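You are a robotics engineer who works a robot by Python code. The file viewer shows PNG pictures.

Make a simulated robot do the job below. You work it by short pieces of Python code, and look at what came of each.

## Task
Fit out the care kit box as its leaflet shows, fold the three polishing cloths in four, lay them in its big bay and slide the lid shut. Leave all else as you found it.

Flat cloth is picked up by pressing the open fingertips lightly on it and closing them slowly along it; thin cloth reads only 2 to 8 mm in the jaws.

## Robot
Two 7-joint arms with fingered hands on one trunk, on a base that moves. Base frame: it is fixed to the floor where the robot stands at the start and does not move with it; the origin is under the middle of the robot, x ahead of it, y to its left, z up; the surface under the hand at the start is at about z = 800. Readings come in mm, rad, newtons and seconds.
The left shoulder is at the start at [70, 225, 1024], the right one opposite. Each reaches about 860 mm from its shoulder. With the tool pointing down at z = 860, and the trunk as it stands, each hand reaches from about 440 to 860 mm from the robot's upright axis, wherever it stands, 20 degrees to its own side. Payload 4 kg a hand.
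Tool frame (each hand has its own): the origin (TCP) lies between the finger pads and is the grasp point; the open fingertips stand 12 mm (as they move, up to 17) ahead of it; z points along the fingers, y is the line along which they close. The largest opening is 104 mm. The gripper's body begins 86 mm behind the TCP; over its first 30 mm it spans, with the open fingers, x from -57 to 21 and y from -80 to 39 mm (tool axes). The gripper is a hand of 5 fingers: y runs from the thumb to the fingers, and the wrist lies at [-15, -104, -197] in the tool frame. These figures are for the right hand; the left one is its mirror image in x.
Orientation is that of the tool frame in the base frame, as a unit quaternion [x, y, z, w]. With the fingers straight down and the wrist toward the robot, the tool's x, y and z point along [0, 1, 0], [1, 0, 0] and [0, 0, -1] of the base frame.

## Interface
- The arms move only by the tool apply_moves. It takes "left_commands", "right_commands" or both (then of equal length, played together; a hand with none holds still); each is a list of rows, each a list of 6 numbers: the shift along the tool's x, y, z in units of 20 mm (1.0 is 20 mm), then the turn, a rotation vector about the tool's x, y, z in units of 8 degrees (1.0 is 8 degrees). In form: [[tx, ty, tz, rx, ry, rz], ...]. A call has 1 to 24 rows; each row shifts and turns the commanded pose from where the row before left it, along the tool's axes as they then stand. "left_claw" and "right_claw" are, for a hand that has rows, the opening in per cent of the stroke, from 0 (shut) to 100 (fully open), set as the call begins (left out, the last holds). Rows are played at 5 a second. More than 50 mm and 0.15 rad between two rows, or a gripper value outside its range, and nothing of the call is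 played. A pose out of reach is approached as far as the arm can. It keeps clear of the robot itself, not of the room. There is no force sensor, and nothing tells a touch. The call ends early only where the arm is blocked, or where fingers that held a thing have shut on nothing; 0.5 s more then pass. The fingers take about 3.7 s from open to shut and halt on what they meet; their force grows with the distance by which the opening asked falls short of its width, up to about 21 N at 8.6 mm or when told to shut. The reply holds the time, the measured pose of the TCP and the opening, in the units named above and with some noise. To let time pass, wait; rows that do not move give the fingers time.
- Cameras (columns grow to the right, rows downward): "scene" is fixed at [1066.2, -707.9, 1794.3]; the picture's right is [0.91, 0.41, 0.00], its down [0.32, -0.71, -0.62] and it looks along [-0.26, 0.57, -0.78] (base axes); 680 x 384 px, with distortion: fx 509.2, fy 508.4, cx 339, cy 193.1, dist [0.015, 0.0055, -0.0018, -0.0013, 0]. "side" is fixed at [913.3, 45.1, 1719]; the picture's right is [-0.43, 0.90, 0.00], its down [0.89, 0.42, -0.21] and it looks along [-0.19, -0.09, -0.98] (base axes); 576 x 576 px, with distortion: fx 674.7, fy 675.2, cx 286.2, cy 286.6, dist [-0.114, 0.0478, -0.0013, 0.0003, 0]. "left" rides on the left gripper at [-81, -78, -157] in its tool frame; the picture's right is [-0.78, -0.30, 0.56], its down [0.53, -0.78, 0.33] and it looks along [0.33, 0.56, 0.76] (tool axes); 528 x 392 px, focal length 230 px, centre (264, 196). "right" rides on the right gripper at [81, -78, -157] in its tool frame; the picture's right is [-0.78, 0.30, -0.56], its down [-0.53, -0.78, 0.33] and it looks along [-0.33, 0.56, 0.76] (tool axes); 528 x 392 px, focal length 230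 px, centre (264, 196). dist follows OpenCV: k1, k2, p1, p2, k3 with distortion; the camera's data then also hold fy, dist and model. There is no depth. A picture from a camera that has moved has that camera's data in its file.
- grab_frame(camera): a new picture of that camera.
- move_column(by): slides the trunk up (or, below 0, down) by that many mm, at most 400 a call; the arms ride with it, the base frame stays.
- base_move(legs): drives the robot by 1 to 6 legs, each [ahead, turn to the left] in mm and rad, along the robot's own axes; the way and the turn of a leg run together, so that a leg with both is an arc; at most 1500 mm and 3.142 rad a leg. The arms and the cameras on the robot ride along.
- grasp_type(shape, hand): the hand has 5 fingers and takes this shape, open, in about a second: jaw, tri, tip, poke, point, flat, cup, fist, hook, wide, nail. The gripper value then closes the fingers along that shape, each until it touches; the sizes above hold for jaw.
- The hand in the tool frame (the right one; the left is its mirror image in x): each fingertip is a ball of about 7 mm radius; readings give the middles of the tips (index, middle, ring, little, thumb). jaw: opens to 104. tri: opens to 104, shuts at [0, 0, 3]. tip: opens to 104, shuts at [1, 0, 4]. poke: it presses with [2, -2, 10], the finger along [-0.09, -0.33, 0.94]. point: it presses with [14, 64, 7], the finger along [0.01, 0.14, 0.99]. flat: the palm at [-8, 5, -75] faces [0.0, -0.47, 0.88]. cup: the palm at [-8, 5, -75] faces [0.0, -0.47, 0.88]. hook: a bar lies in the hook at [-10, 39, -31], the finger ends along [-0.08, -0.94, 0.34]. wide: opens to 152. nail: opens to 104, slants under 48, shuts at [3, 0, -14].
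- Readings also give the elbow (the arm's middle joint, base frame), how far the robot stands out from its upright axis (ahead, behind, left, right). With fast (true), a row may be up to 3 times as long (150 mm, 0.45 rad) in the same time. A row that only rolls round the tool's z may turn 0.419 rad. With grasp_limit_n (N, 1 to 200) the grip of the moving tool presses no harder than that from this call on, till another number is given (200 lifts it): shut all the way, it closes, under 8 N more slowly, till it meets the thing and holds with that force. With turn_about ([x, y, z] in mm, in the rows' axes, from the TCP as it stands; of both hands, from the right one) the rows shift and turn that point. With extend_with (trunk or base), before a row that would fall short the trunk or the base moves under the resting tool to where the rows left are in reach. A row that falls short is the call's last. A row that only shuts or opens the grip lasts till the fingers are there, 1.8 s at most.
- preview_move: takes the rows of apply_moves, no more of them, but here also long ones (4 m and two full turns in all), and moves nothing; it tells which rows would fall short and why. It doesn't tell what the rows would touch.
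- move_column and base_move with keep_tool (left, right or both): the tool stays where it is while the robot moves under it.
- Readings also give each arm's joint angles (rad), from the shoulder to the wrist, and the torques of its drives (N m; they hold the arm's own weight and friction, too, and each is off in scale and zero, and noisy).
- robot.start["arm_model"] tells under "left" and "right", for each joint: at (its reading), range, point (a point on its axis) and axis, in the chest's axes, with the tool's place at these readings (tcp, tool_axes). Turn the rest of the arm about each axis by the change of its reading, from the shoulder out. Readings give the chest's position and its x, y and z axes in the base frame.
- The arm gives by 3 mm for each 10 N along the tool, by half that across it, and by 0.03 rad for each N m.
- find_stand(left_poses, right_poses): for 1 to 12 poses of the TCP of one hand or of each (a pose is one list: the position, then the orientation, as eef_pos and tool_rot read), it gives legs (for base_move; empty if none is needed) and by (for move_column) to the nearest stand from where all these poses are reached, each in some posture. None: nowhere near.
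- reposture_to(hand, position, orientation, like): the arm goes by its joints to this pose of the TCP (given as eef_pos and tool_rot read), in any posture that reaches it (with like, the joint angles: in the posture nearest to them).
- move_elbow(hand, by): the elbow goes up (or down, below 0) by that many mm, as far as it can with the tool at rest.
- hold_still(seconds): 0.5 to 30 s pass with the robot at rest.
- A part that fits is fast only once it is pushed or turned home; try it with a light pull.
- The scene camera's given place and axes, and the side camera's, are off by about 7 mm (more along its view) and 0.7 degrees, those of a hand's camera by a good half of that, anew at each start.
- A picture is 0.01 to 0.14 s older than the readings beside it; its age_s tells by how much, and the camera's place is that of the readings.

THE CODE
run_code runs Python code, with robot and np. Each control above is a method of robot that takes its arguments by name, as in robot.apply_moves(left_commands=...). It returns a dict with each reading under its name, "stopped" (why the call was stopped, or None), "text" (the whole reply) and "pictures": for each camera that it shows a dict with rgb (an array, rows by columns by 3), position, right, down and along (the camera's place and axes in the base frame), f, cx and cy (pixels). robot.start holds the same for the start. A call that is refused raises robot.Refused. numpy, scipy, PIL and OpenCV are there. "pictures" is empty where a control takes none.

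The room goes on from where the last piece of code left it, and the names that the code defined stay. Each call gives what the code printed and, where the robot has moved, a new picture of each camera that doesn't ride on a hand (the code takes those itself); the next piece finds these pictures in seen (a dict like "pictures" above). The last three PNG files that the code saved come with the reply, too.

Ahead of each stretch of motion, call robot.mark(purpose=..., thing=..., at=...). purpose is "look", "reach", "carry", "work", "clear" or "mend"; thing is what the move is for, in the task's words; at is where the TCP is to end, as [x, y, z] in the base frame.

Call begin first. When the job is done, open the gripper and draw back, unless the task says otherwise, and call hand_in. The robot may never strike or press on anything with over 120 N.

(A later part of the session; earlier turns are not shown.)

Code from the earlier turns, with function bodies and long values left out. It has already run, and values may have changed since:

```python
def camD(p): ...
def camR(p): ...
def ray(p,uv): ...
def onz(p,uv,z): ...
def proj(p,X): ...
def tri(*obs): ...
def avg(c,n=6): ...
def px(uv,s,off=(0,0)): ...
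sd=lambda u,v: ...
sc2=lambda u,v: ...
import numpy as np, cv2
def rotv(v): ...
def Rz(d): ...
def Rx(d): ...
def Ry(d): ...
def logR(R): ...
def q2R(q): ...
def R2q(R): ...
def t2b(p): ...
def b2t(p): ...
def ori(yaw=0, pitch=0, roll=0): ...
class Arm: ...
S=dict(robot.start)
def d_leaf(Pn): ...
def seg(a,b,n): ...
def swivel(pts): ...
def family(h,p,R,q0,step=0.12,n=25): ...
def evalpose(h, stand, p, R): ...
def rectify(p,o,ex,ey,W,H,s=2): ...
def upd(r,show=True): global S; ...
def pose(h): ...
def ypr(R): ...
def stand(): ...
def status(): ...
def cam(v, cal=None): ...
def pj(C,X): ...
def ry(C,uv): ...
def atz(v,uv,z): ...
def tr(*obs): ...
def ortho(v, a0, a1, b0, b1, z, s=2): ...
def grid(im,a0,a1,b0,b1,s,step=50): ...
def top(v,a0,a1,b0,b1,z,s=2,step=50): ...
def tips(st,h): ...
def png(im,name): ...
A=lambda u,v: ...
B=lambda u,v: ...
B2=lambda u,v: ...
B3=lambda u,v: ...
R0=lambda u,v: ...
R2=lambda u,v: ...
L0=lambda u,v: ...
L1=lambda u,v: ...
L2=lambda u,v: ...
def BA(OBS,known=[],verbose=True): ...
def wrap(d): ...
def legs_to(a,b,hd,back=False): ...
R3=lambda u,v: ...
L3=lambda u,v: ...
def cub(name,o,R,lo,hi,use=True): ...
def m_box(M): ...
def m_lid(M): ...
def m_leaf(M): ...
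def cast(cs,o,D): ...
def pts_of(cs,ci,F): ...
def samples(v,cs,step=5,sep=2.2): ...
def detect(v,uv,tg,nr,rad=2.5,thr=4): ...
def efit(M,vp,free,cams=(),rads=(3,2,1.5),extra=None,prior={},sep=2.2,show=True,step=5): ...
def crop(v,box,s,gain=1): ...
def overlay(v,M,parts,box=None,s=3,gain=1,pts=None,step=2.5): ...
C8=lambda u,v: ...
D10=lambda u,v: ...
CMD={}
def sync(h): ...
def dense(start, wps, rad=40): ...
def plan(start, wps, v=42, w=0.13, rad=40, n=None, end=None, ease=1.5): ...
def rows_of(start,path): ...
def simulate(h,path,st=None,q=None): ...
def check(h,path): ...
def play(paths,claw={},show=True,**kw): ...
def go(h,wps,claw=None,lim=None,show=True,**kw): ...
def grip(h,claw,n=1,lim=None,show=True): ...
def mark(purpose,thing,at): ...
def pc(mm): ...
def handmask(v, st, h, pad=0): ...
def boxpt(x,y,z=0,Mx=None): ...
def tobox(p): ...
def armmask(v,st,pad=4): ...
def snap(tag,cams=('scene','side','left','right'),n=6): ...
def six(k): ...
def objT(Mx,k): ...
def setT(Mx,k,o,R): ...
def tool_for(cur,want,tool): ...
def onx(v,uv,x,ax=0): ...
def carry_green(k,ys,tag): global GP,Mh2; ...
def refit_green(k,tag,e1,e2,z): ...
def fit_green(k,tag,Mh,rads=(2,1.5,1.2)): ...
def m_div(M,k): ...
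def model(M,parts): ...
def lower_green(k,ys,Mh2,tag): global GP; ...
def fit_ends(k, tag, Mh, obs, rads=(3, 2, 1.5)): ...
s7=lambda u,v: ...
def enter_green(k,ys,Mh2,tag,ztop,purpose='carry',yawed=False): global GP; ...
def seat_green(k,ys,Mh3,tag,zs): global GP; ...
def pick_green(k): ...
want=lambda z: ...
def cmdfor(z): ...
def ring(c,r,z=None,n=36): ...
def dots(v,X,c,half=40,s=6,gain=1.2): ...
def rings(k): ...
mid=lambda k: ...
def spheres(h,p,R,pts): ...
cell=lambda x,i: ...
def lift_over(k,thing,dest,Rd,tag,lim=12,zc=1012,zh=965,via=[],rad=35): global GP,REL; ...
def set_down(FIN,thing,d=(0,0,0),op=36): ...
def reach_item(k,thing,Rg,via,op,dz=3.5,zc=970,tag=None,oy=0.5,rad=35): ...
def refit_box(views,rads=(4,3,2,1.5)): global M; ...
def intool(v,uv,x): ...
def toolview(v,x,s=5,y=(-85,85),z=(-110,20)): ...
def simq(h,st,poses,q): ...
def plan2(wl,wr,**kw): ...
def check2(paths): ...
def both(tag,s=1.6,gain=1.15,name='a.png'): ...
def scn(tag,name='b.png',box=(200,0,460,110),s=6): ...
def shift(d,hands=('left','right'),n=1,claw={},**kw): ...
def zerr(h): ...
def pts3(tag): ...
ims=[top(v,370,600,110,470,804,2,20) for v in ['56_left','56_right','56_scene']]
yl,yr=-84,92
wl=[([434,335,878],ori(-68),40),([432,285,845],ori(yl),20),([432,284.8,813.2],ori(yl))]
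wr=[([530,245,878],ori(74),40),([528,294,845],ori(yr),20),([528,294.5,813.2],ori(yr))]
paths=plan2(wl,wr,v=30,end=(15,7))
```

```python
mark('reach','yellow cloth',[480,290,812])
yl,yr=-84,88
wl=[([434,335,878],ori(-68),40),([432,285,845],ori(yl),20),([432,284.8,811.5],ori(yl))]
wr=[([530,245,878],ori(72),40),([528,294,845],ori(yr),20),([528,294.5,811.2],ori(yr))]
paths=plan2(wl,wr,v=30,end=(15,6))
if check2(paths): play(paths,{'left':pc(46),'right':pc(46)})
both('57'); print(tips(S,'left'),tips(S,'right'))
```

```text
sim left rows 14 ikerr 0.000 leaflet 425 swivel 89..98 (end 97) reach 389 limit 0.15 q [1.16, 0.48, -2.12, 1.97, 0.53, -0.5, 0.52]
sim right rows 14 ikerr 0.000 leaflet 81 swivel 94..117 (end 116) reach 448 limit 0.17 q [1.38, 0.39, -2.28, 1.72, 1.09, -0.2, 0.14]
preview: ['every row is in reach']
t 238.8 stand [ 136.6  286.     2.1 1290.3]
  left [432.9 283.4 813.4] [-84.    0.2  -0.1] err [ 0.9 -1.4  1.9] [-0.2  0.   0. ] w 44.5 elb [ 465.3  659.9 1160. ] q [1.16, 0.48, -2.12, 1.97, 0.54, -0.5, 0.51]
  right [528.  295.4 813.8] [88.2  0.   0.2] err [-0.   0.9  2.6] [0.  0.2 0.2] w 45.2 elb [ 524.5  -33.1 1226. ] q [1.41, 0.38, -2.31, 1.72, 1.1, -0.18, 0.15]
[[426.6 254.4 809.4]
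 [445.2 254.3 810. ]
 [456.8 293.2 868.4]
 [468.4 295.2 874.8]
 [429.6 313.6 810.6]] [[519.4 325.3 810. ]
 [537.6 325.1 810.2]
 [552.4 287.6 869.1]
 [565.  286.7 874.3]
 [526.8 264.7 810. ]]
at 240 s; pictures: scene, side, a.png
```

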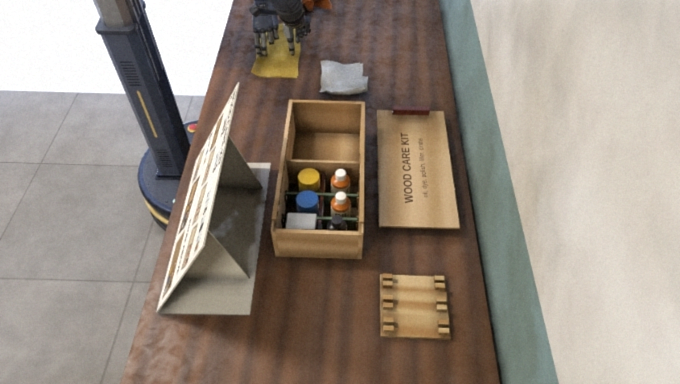

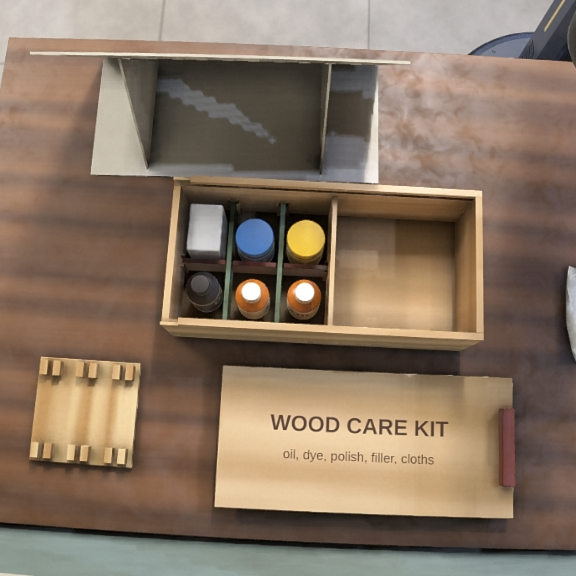

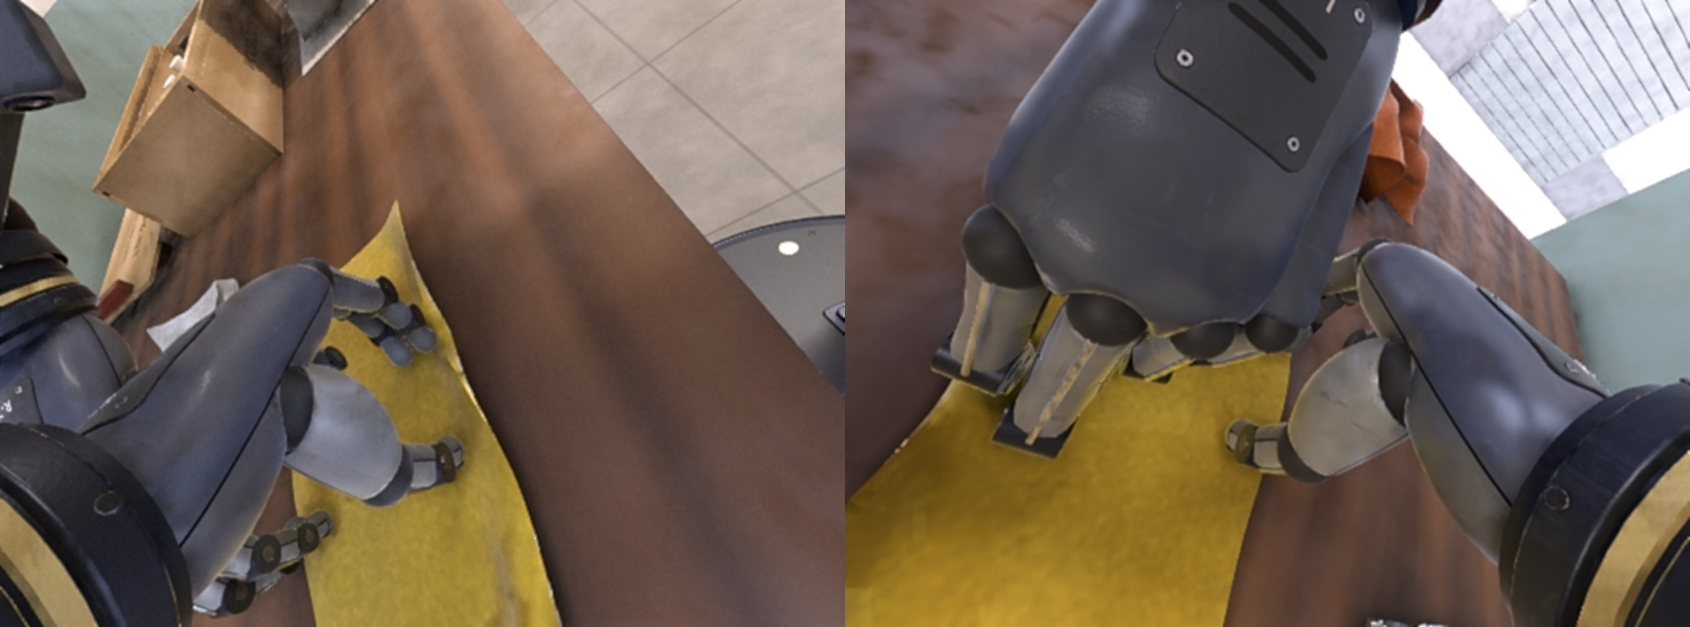

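```python
mark('work','yellow cloth',[480,295,950])
play({'left':[(CMD['left'][0]+[0,0,-0.5],CMD['left'][1])]*9,'right':[CMD['right']]*9},{'left':0,'right':0})
both('58a')
shift([0,0,45],n=4)
both('58',name='c.png'); scn('58')
```

```text
t 243.8 stand [ 136.1  285.6    2.1 1290.2]
  left [432.9 282.5 813.8] [-84.    0.3   0.1] err [ 0.9 -2.3  2.8] [-0.2 -0.1  0. ] w 0.0 elb [ 465.3  659.9 1160. ] q [1.16, 0.48, -2.12, 1.97, 0.54, -0.5, 0.51]
  right [527.  295.2 814.5] [88.1 -0.1  0.2] err [-1.   0.7  3.3] [-0.1  0.2  0.1] w 0.0 elb [ 524.5  -33.1 1226. ] q [1.41, 0.38, -2.31, 1.72, 1.09, -0.19, 0.16]
t 245.0 stand [ 136.9  285.9    2.1 1291.4]
  left [433.1 284.1 856.1] [-83.9   0.    0. ] err [ 1.1 -0.7  0.1] [0.  0.  0.1] w 0.0 elb [ 474.3  665.9 1190. ] q [1.26, 0.5, -2.11, 2.08, 0.6, -0.55, 0.54]
  right [527.4 295.1 857.9] [88.1 -0.1  0.2] err [-0.6  0.6  1.7] [-0.1  0.2  0.1] w 0.0 elb [ 525.7  -43.4 1259. ] q [1.51, 0.41, -2.3, 1.83, 1.14, -0.23, 0.17]
at 245 s; pictures: scene, side, a.png, c.png, b.png
```

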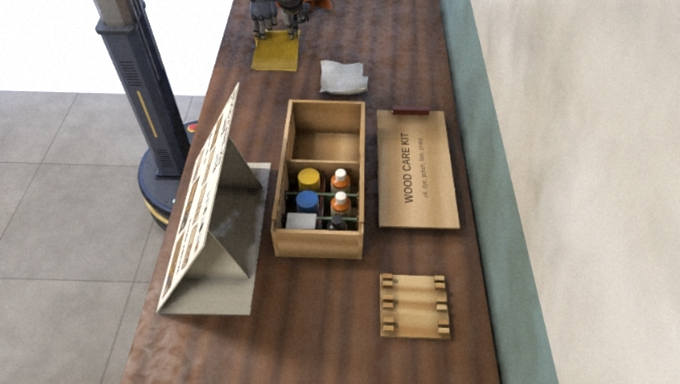

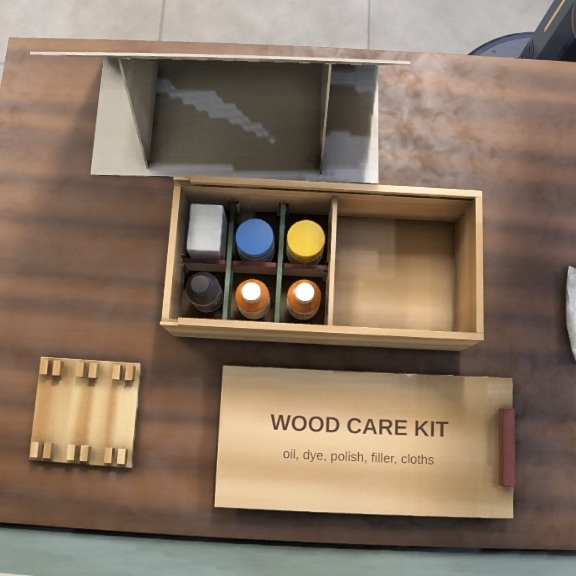

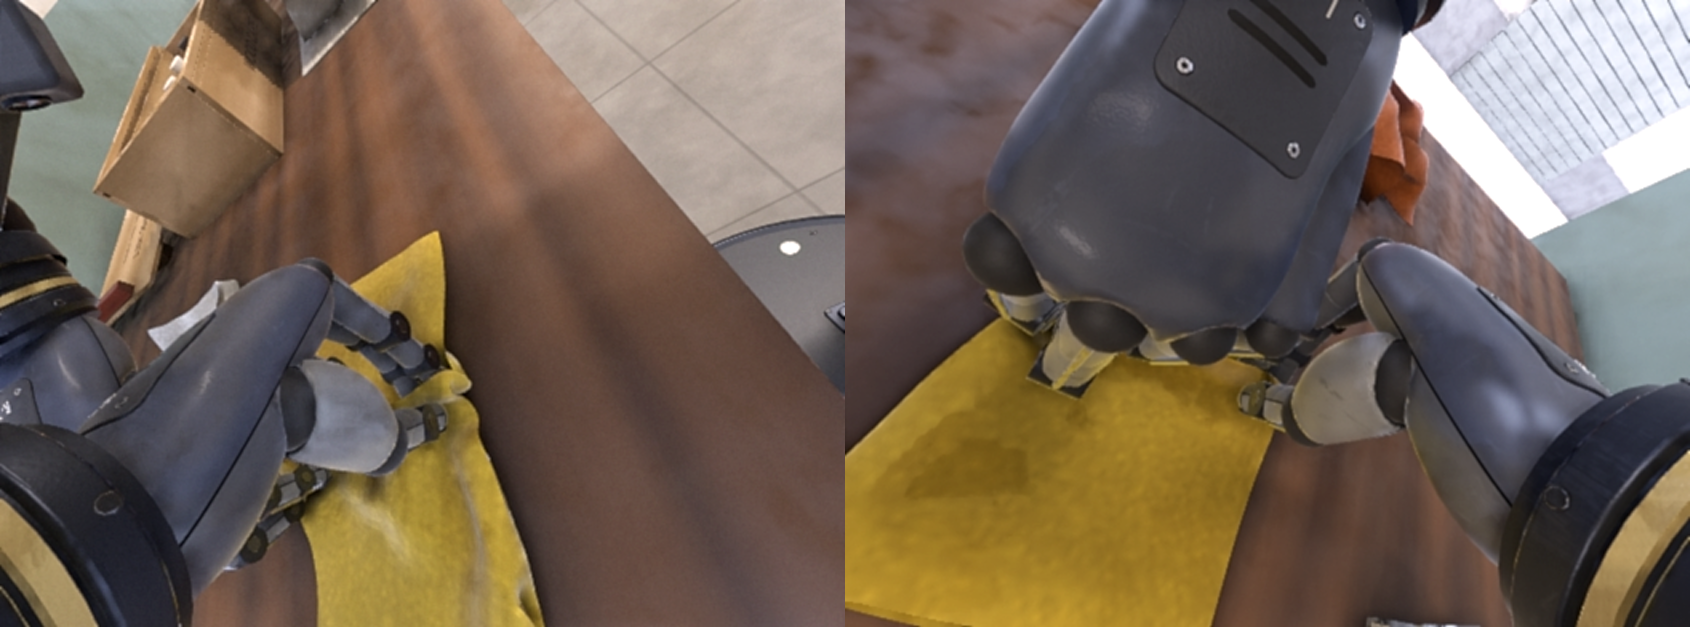

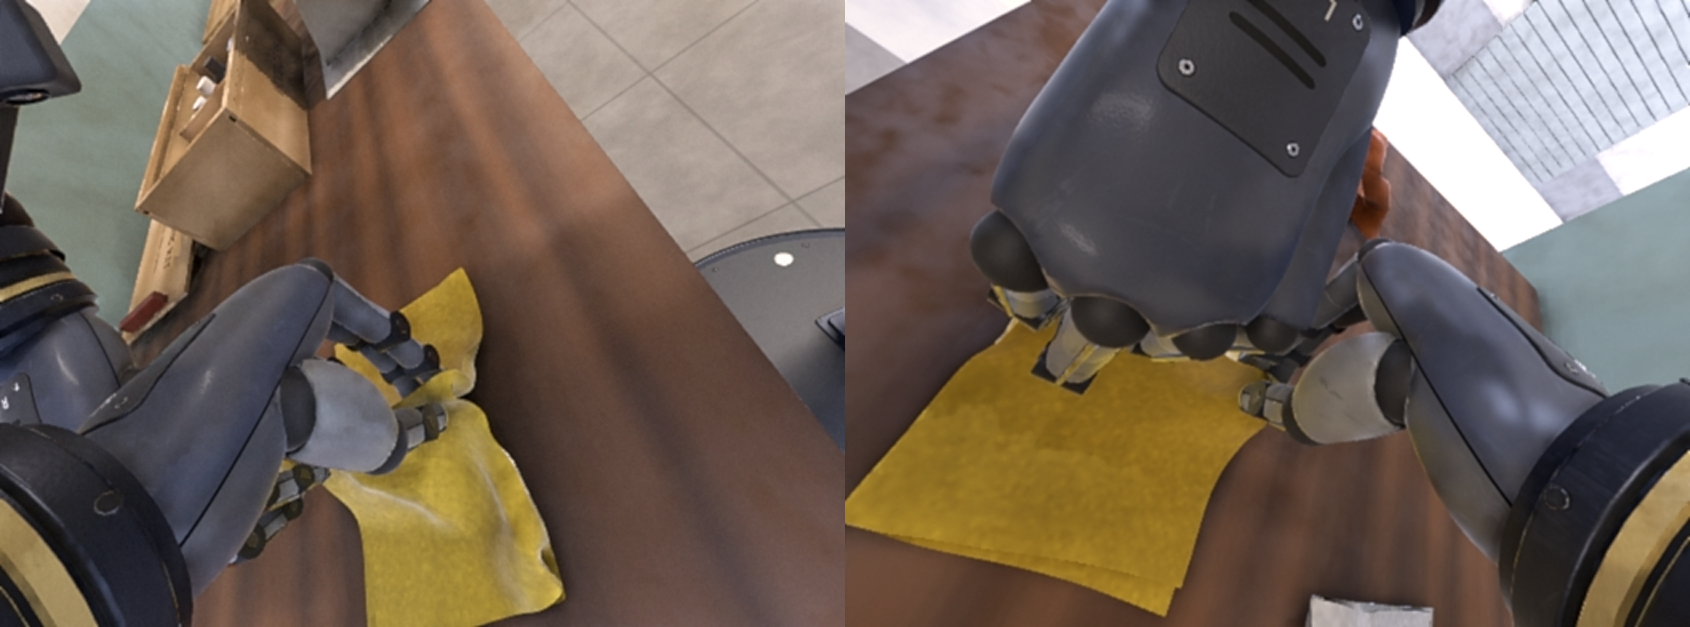

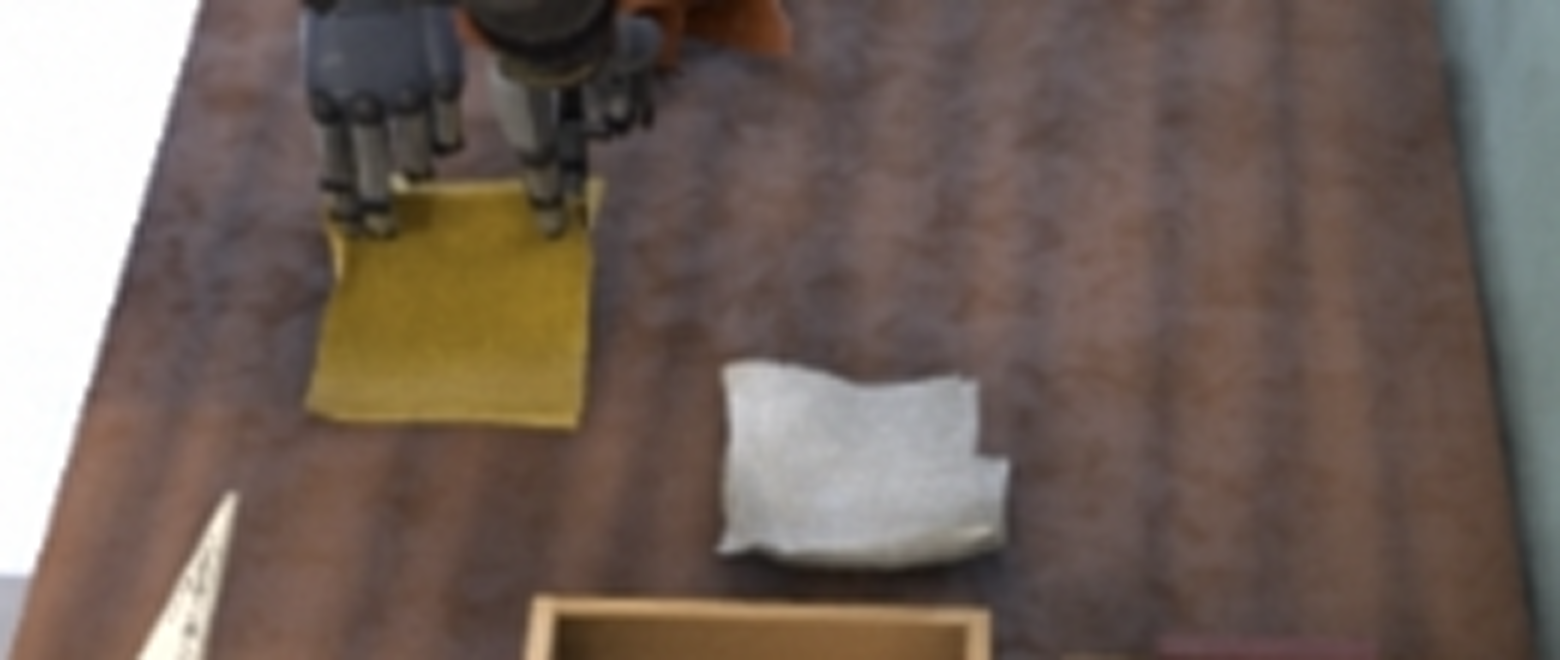

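```python
paths=plan2([([440,305,915],ori(-88,-4),25),([455,335,952],ori(-93,-22))],[([536.5,309,915],ori(84,4),25),([551.5,331,952],ori(79,22))],v=22,w=0.11)
ok=check2(paths)
for h,a,y,sg,db in [('left',455,-93,-1,0),('right',551.5,79,1,-4)]:
    q=simulate(h,paths[h])
    pb=plan(paths[h][-1],[([a-1,320+db,932],ori(y,22*sg),15),([a-5,220+db,902],ori(y,18*sg),30),([a-8,140+db,862],ori(y-2*(sg>0),10*sg),30),([a-10,90+db,828],ori(y-4*(sg>0),5+5*sg))],v=16); simulate(h,pb,q=q)
if ok: play(paths)
both('59'); scn('59')
```

```text
sim left rows 8 ikerr 0.000 leaflet 424 swivel 100..122 (end 122) reach 355 limit 0.31 q [1.83, 0.28, -2.26, 2.17, 1.36, -0.67, 0.24]
sim right rows 8 ikerr 0.000 leaflet 113 swivel 98..117 (end 98) reach 419 limit 0.29 q [1.31, 0.68, -1.92, 1.97, 0.84, -0.18, 0.35]
preview: ['every row is in reach']
sim left rows 8 ikerr 0.000 leaflet 424 swivel 100..122 (end 122) reach 355 limit 0.31 q [1.83, 0.28, -2.26, 2.17, 1.36, -0.67, 0.24]
sim left rows 19 ikerr 0.000 leaflet 236 swivel 103..122 (end 103) reach 494 limit 0.24 q [1.28, -0.16, -2.16, 1.51, 1.0, -0.41, 0.4]
sim right rows 8 ikerr 0.000 leaflet 113 swivel 98..117 (end 98) reach 419 limit 0.29 q [1.31, 0.68, -1.92, 1.97, 0.84, -0.18, 0.35]
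sim right rows 19 ikerr 0.006 leaflet 49 swivel 99..136 (end 136) reach 435 limit 0.02 q [1.52, 0.95, -2.55, 1.78, 0.52, 0.27, 0.51]
t 247.1 stand [ 137.1  285.6    2.1 1291.4]
  left [456.3 333.9 952.3] [-92.8 -22.1   0.3] err [ 1.3 -1.1  0.3] [ 0.  -0.3  0.1] w 0.0 elb [ 509.6  602.4 1360. ] q [1.83, 0.28, -2.25, 2.17, 1.35, -0.68, 0.24]
  right [551.5 331.4 953.5] [78.9 21.9  0. ] err [0.  0.4 1.5] [-0.1  0.  -0.1] w 0.0 elb [ 478.2 -121.1 1215. ] q [1.31, 0.68, -1.91, 1.98, 0.86, -0.19, 0.33]
at 248 s; pictures: scene, side, a.png, b.png
```

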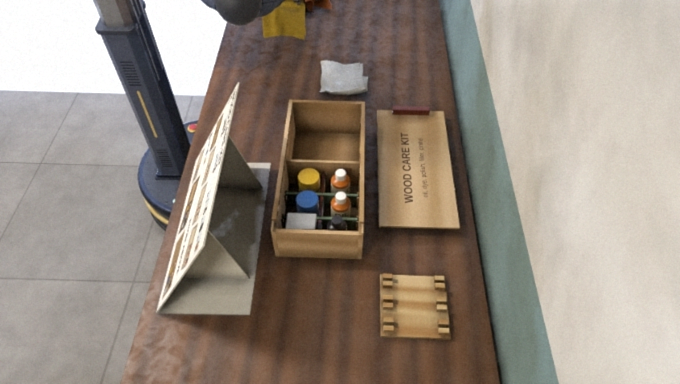

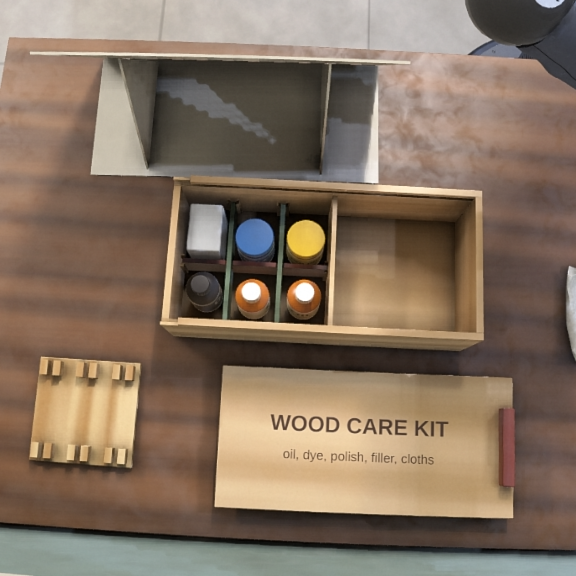

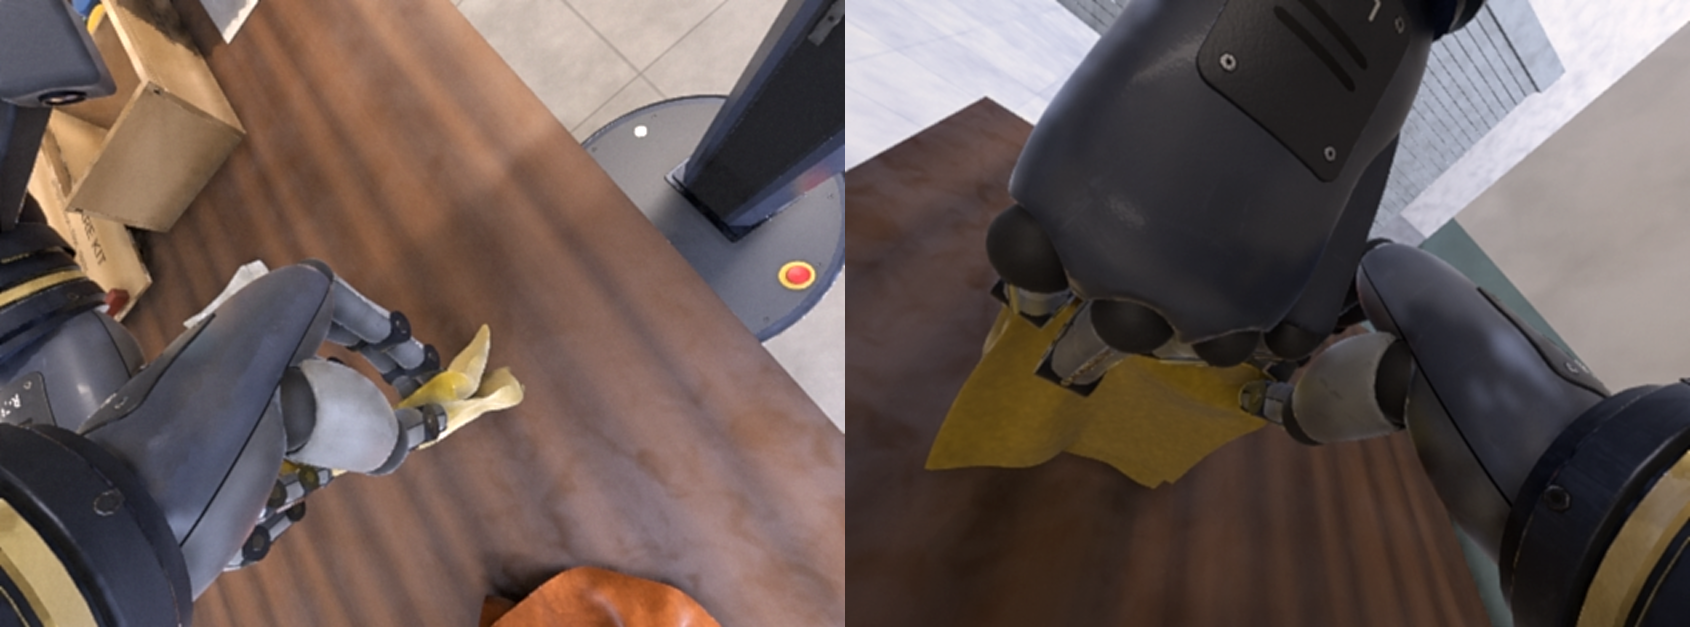

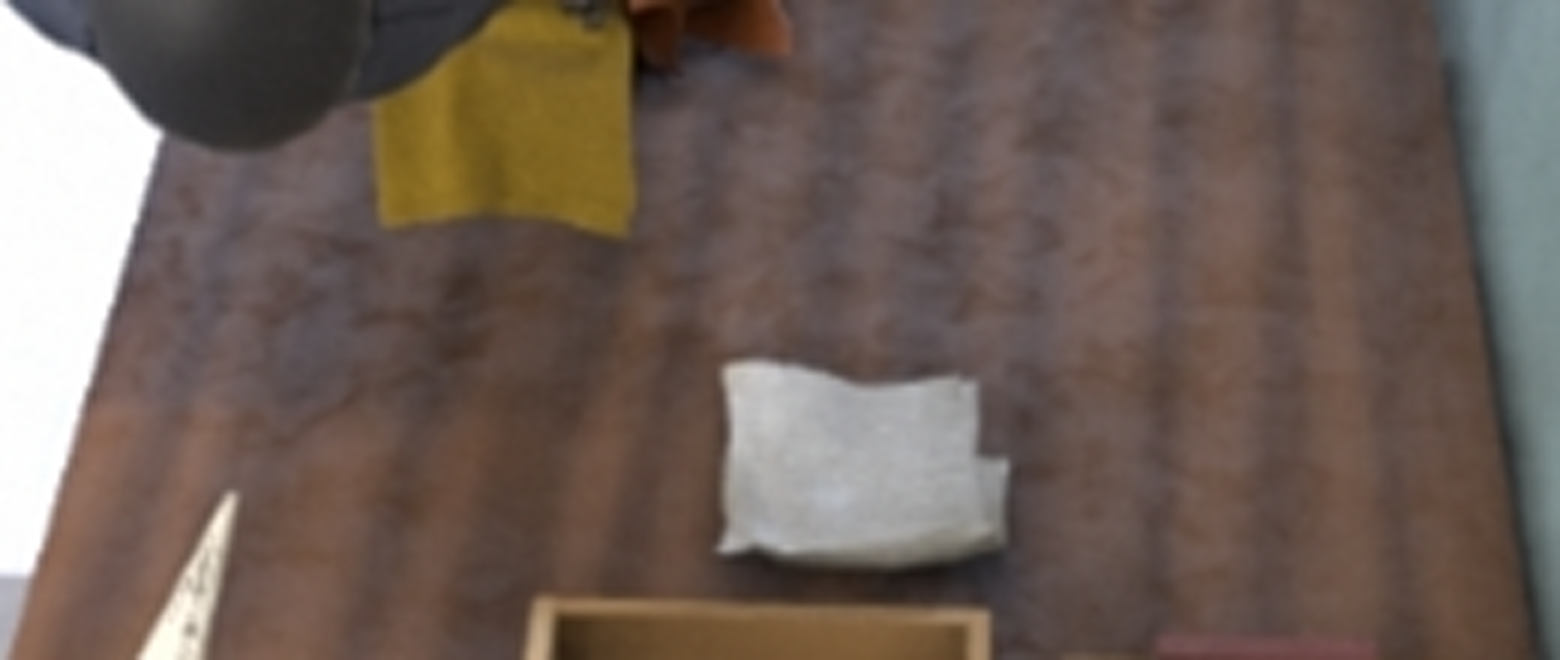

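```python
ll,rr,sc=pts3('59')
print(tr(rr((925,468)),sc((383,230)),ll((486,324))))
print(tr(rr((1155,489)),sc((627,238))))
print(tr(rr((1173,483)),sc((637,200))))
for z in (815,830): print(atz(*ll((523,395)),z))
wl=[([455,318,932],ori(-93,-22),15),([451,225,903],ori(-93,-18),30),([448,155,865],ori(-93,-10),30),([446,105,829],ori(-93,-2))]
wr=[([551.5,314,932],ori(78,22),15),([547.5,221,903],ori(76,20),30),([544.5,151,865],ori(74,16),30),([542.5,101,829],ori(72,14))]
paths=plan2(wl,wr,v=16); check2(paths)
```

```text
(array([435.7, 306.9, 828.5]), [0.8, 0.5, 0.7])
(array([562. , 325.1, 813.9]), [0.6, 0.6])
(array([566.7, 323.5, 836.2]), [2.0, 2.0])
[446.9 369.8 815. ]
[443.3 368.7 830. ]
sim left rows 19 ikerr 0.000 leaflet 249 swivel 103..121 (end 103) reach 487 limit 0.26 q [1.3, -0.14, -2.16, 1.54, 1.02, -0.44, 0.39]
sim right rows 19 ikerr 0.000 leaflet 44 swivel 98..134 (end 134) reach 433 limit 0.08 q [1.45, 0.96, -2.49, 1.79, 0.75, 0.28, 0.28]
preview: ['every row is in reach']
at 248 s; pictures: scene, side
```

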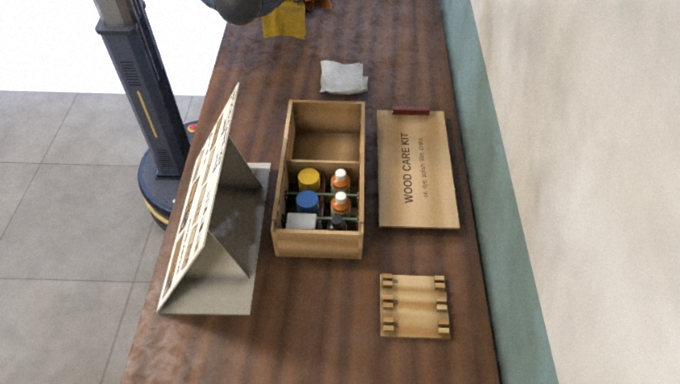

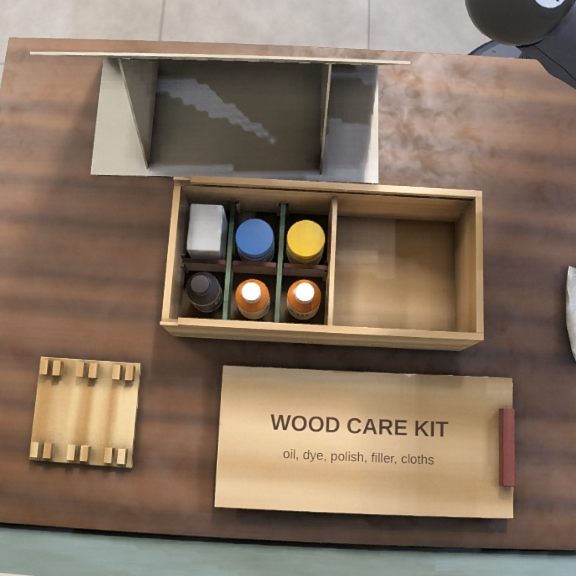

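```python
mark('work','yellow cloth',[494,103,829])
k=10
print(paths['left'][k-1][0])
play({h:paths[h][:k] for h in paths})
both('60'); scn('60')
```

```text
[450.4 210.3 894.7]
t 250.3 stand [ 137.2  285.3    2.1 1290.9]
  left [452.1 209.3 894.8] [-92.8 -16.4   0.1] err [ 1.7 -1.   0.1] [ 0.2 -0.1  0.2] w 0.0 elb [ 523.2  536.1 1231. ] q [1.41, 0.09, -2.0, 1.86, 1.18, -0.85, 0.26]
  right [547.1 206.8 895.4] [75.4 19.3  0.4] err [0.2 0.5 0.7] [ 0.3  0.3 -0.1] w 0.0 elb [ 439.  -176.2 1250. ] q [1.44, 0.89, -2.26, 1.95, 0.83, 0.1, 0.27]
at 250 s; pictures: scene, side, a.png, b.png
```

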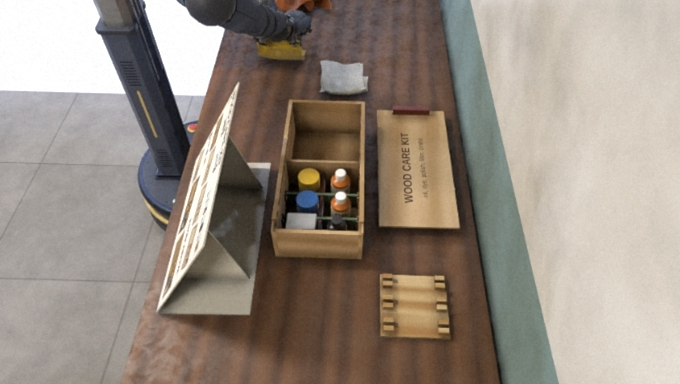

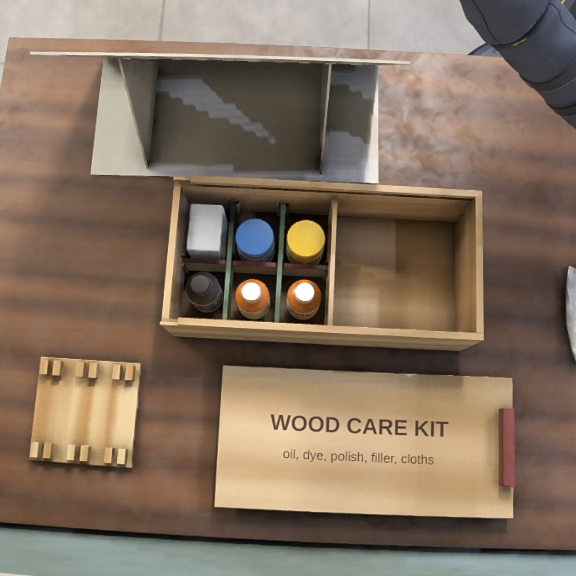

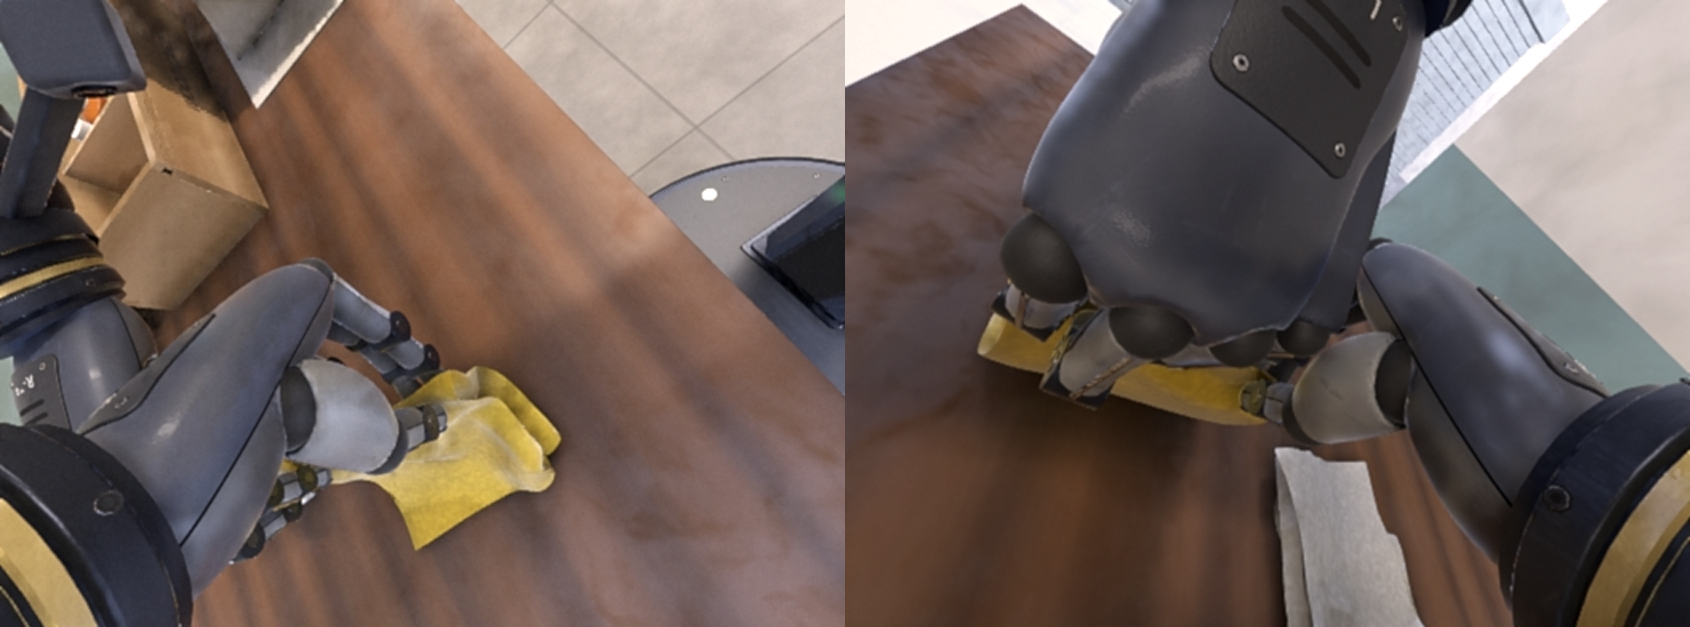

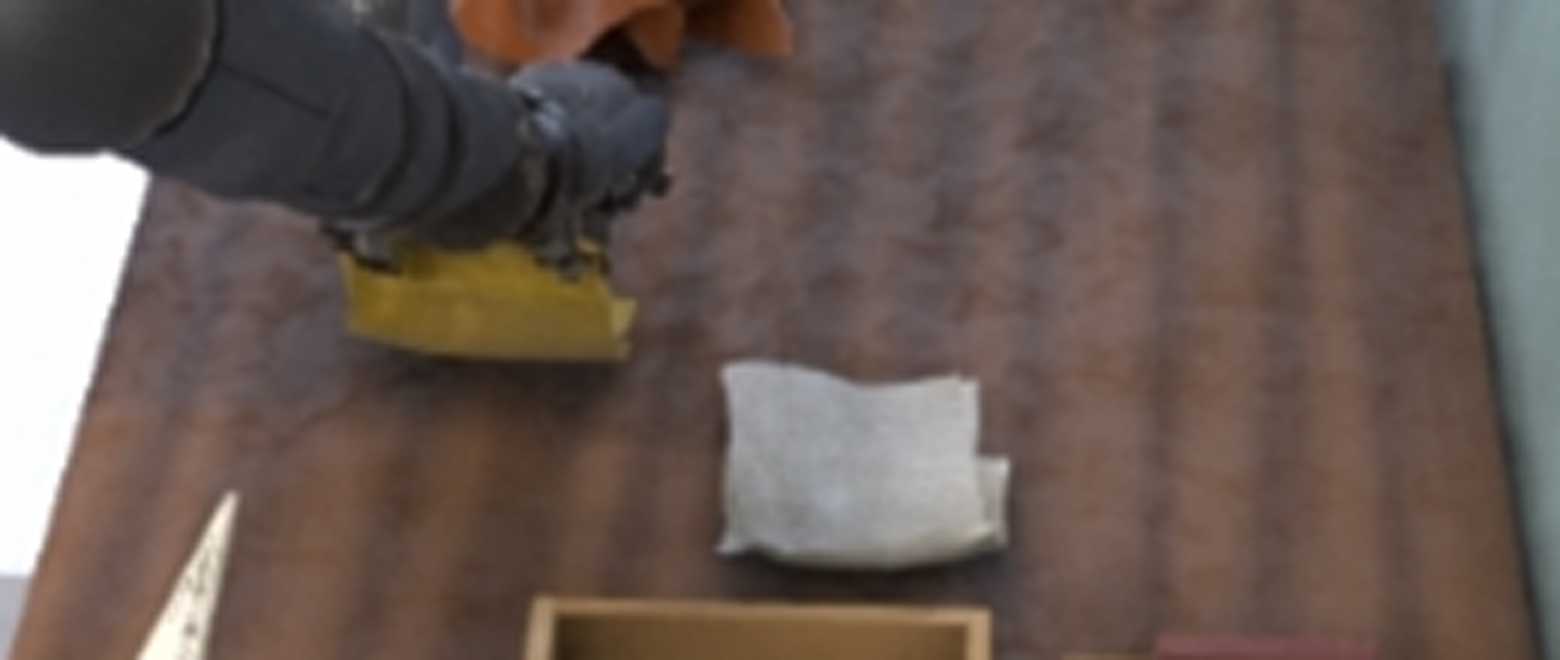

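```python
play({h:paths[h][k:] for h in paths})
both('61a')
mark('clear','yellow cloth',[500,300,930])
shift([0,-5,0],n=5,claw={'left':pc(38),'right':pc(38)})
wl=[([446,100,870],ori(-90,0),25),([500,330,935],ori(-35,0))]
wr=[([542,93,870],ori(70,12),25),([600,100,935],ori(35,4))]
paths=plan2(wl,wr,v=36)
ok=check2(paths)
```

```text
t 252.7 stand [ 137.   285.5    2.1 1290.1]
  left [447.3 103.9 829.9] [-93.1  -2.1   0.2] err [ 1.3 -1.1  0.9] [ 0.  -0.2 -0.1] w 0.0 elb [ 486.6  495.  1129. ] q [1.08, -0.03, -1.9, 1.55, 0.99, -0.67, 0.12]
  right [542.4 101.3 829.8] [72.3 14.3 -0. ] err [-0.1  0.3  0.8] [ 0.2 -0.1  0.3] w 0.0 elb [ 406.7 -201.8 1243. ] q [1.39, 1.01, -2.39, 1.79, 0.52, 0.26, 0.47]
t 254.0 stand [ 137.2  285.5    2.1 1290.4]
  left [447.   99.3 828.6] [-93.   -2.    0.4] err [ 1.  -0.7 -0.4] [ 0.  -0.4 -0. ] w 38.1 elb [ 478.1  495.3 1114. ] q [1.02, -0.03, -1.84, 1.53, 0.97, -0.72, 0.07]
  right [543.2  97.3 829.3] [72.3 14.3 -0. ] err [0.7 1.3 0.3] [ 0.2 -0.1  0.3] w 37.7 elb [ 406.3 -202.7 1244. ] q [1.4, 1.01, -2.4, 1.78, 0.52, 0.27, 0.48]
sim left rows 11 ikerr 0.000 leaflet 243 swivel 71..77 (end 72) reach 482 limit 0.20 q [0.92, 0.68, -1.54, 2.31, 0.4, -1.26, 1.03]
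sim right rows 11 ikerr 0.000 leaflet 39 swivel 106..130 (end 106) reach 428 limit 0.03 q [1.44, 1.14, -2.02, 2.14, 0.56, -0.58, 0.96]
preview: ['every row is in reach']
at 254 s; pictures: scene, side, a.png
```

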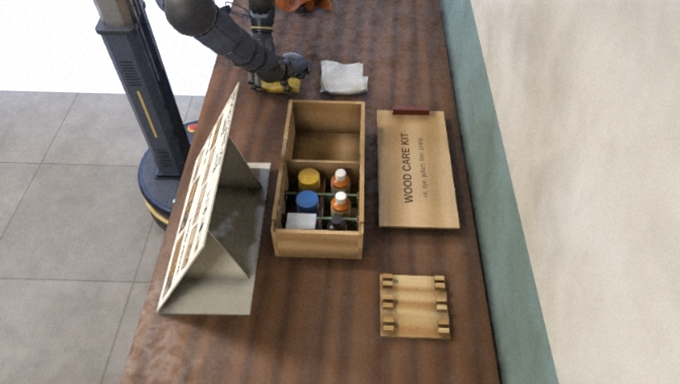

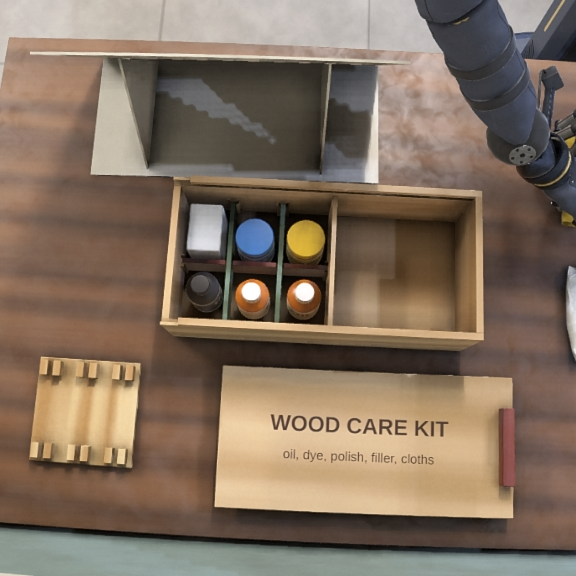

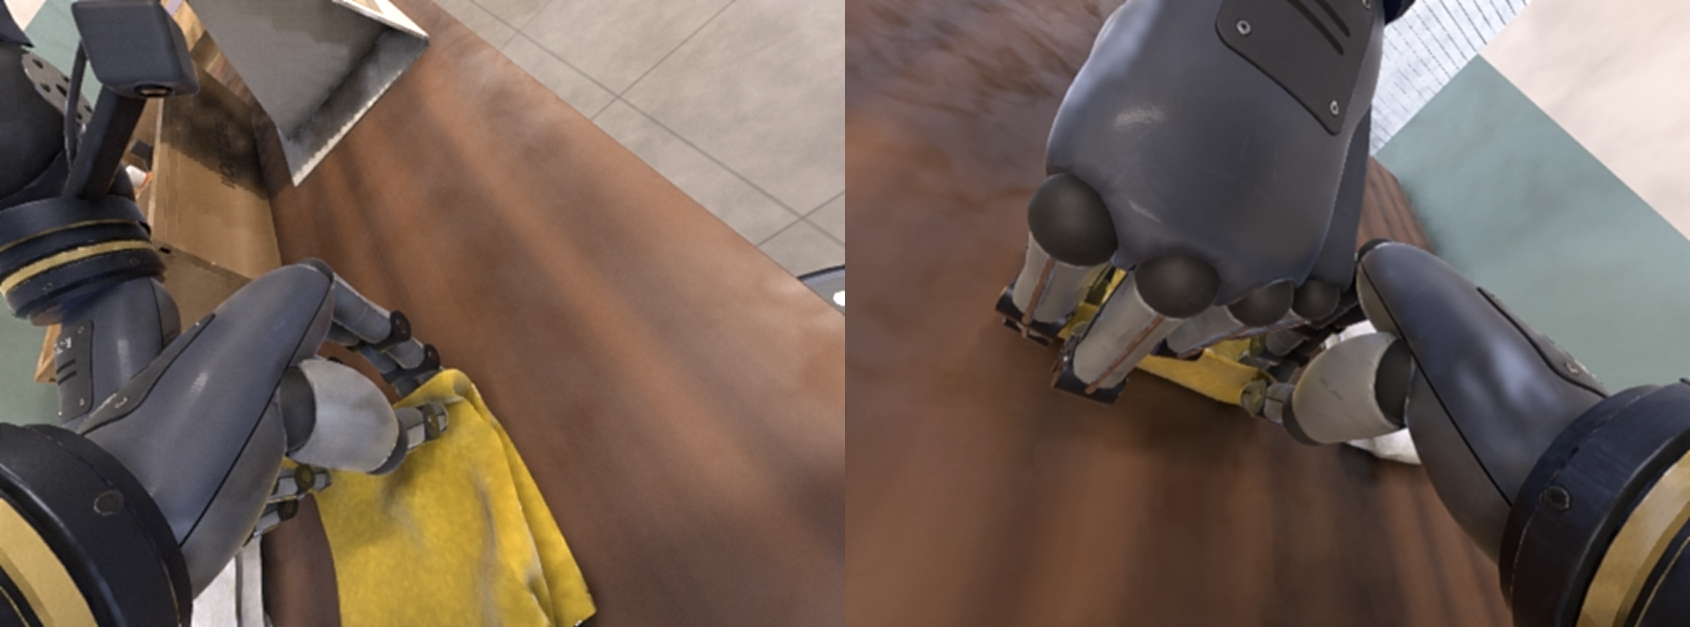

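```python
wl=[([446,100,870],ori(-90,0),25),([510,335,935],ori(-35,0))]
wr=[([545,100,868],ori(68,12),25),([620,130,935],ori(35,4))]
paths=plan2(wl,wr,v=36)
if check2(paths): play(paths)
both('61'); scn('61')
ims=[top(v,390,790,50,270,808,2.2,20) for v in ['61_left','61_right','61_scene']]
png(np.hstack(ims),'c.png')
```

```text
sim left rows 11 ikerr 0.000 leaflet 243 swivel 72..77 (end 74) reach 482 limit 0.22 q [0.93, 0.7, -1.53, 2.29, 0.42, -1.23, 1.01]
sim right rows 11 ikerr 0.000 leaflet 39 swivel 102..130 (end 102) reach 428 limit 0.11 q [1.37, 1.04, -1.91, 2.08, 0.59, -0.64, 0.96]
preview: ['every row is in reach']
t 256.8 stand [ 137.2  285.5    2.1 1291.1]
  left [510.4 334.1 935.2] [-34.9   0.1   0.2] err [ 0.4 -0.9  0.2] [ 0.1 -0.2  0.1] w 38.1 elb [ 403.7  714.8 1128. ] q [0.91, 0.69, -1.51, 2.29, 0.41, -1.24, 1.0]
  right [621.2 130.7 934.9] [35.   4.2  0.2] err [ 1.2  0.7 -0.1] [ 0.3 -0.1 -0. ] w 37.7 elb [ 405.9 -203.6 1250. ] q [1.39, 1.03, -1.93, 2.08, 0.59, -0.63, 0.97]
at 257 s; pictures: scene, side, a.png, b.png, c.png
```

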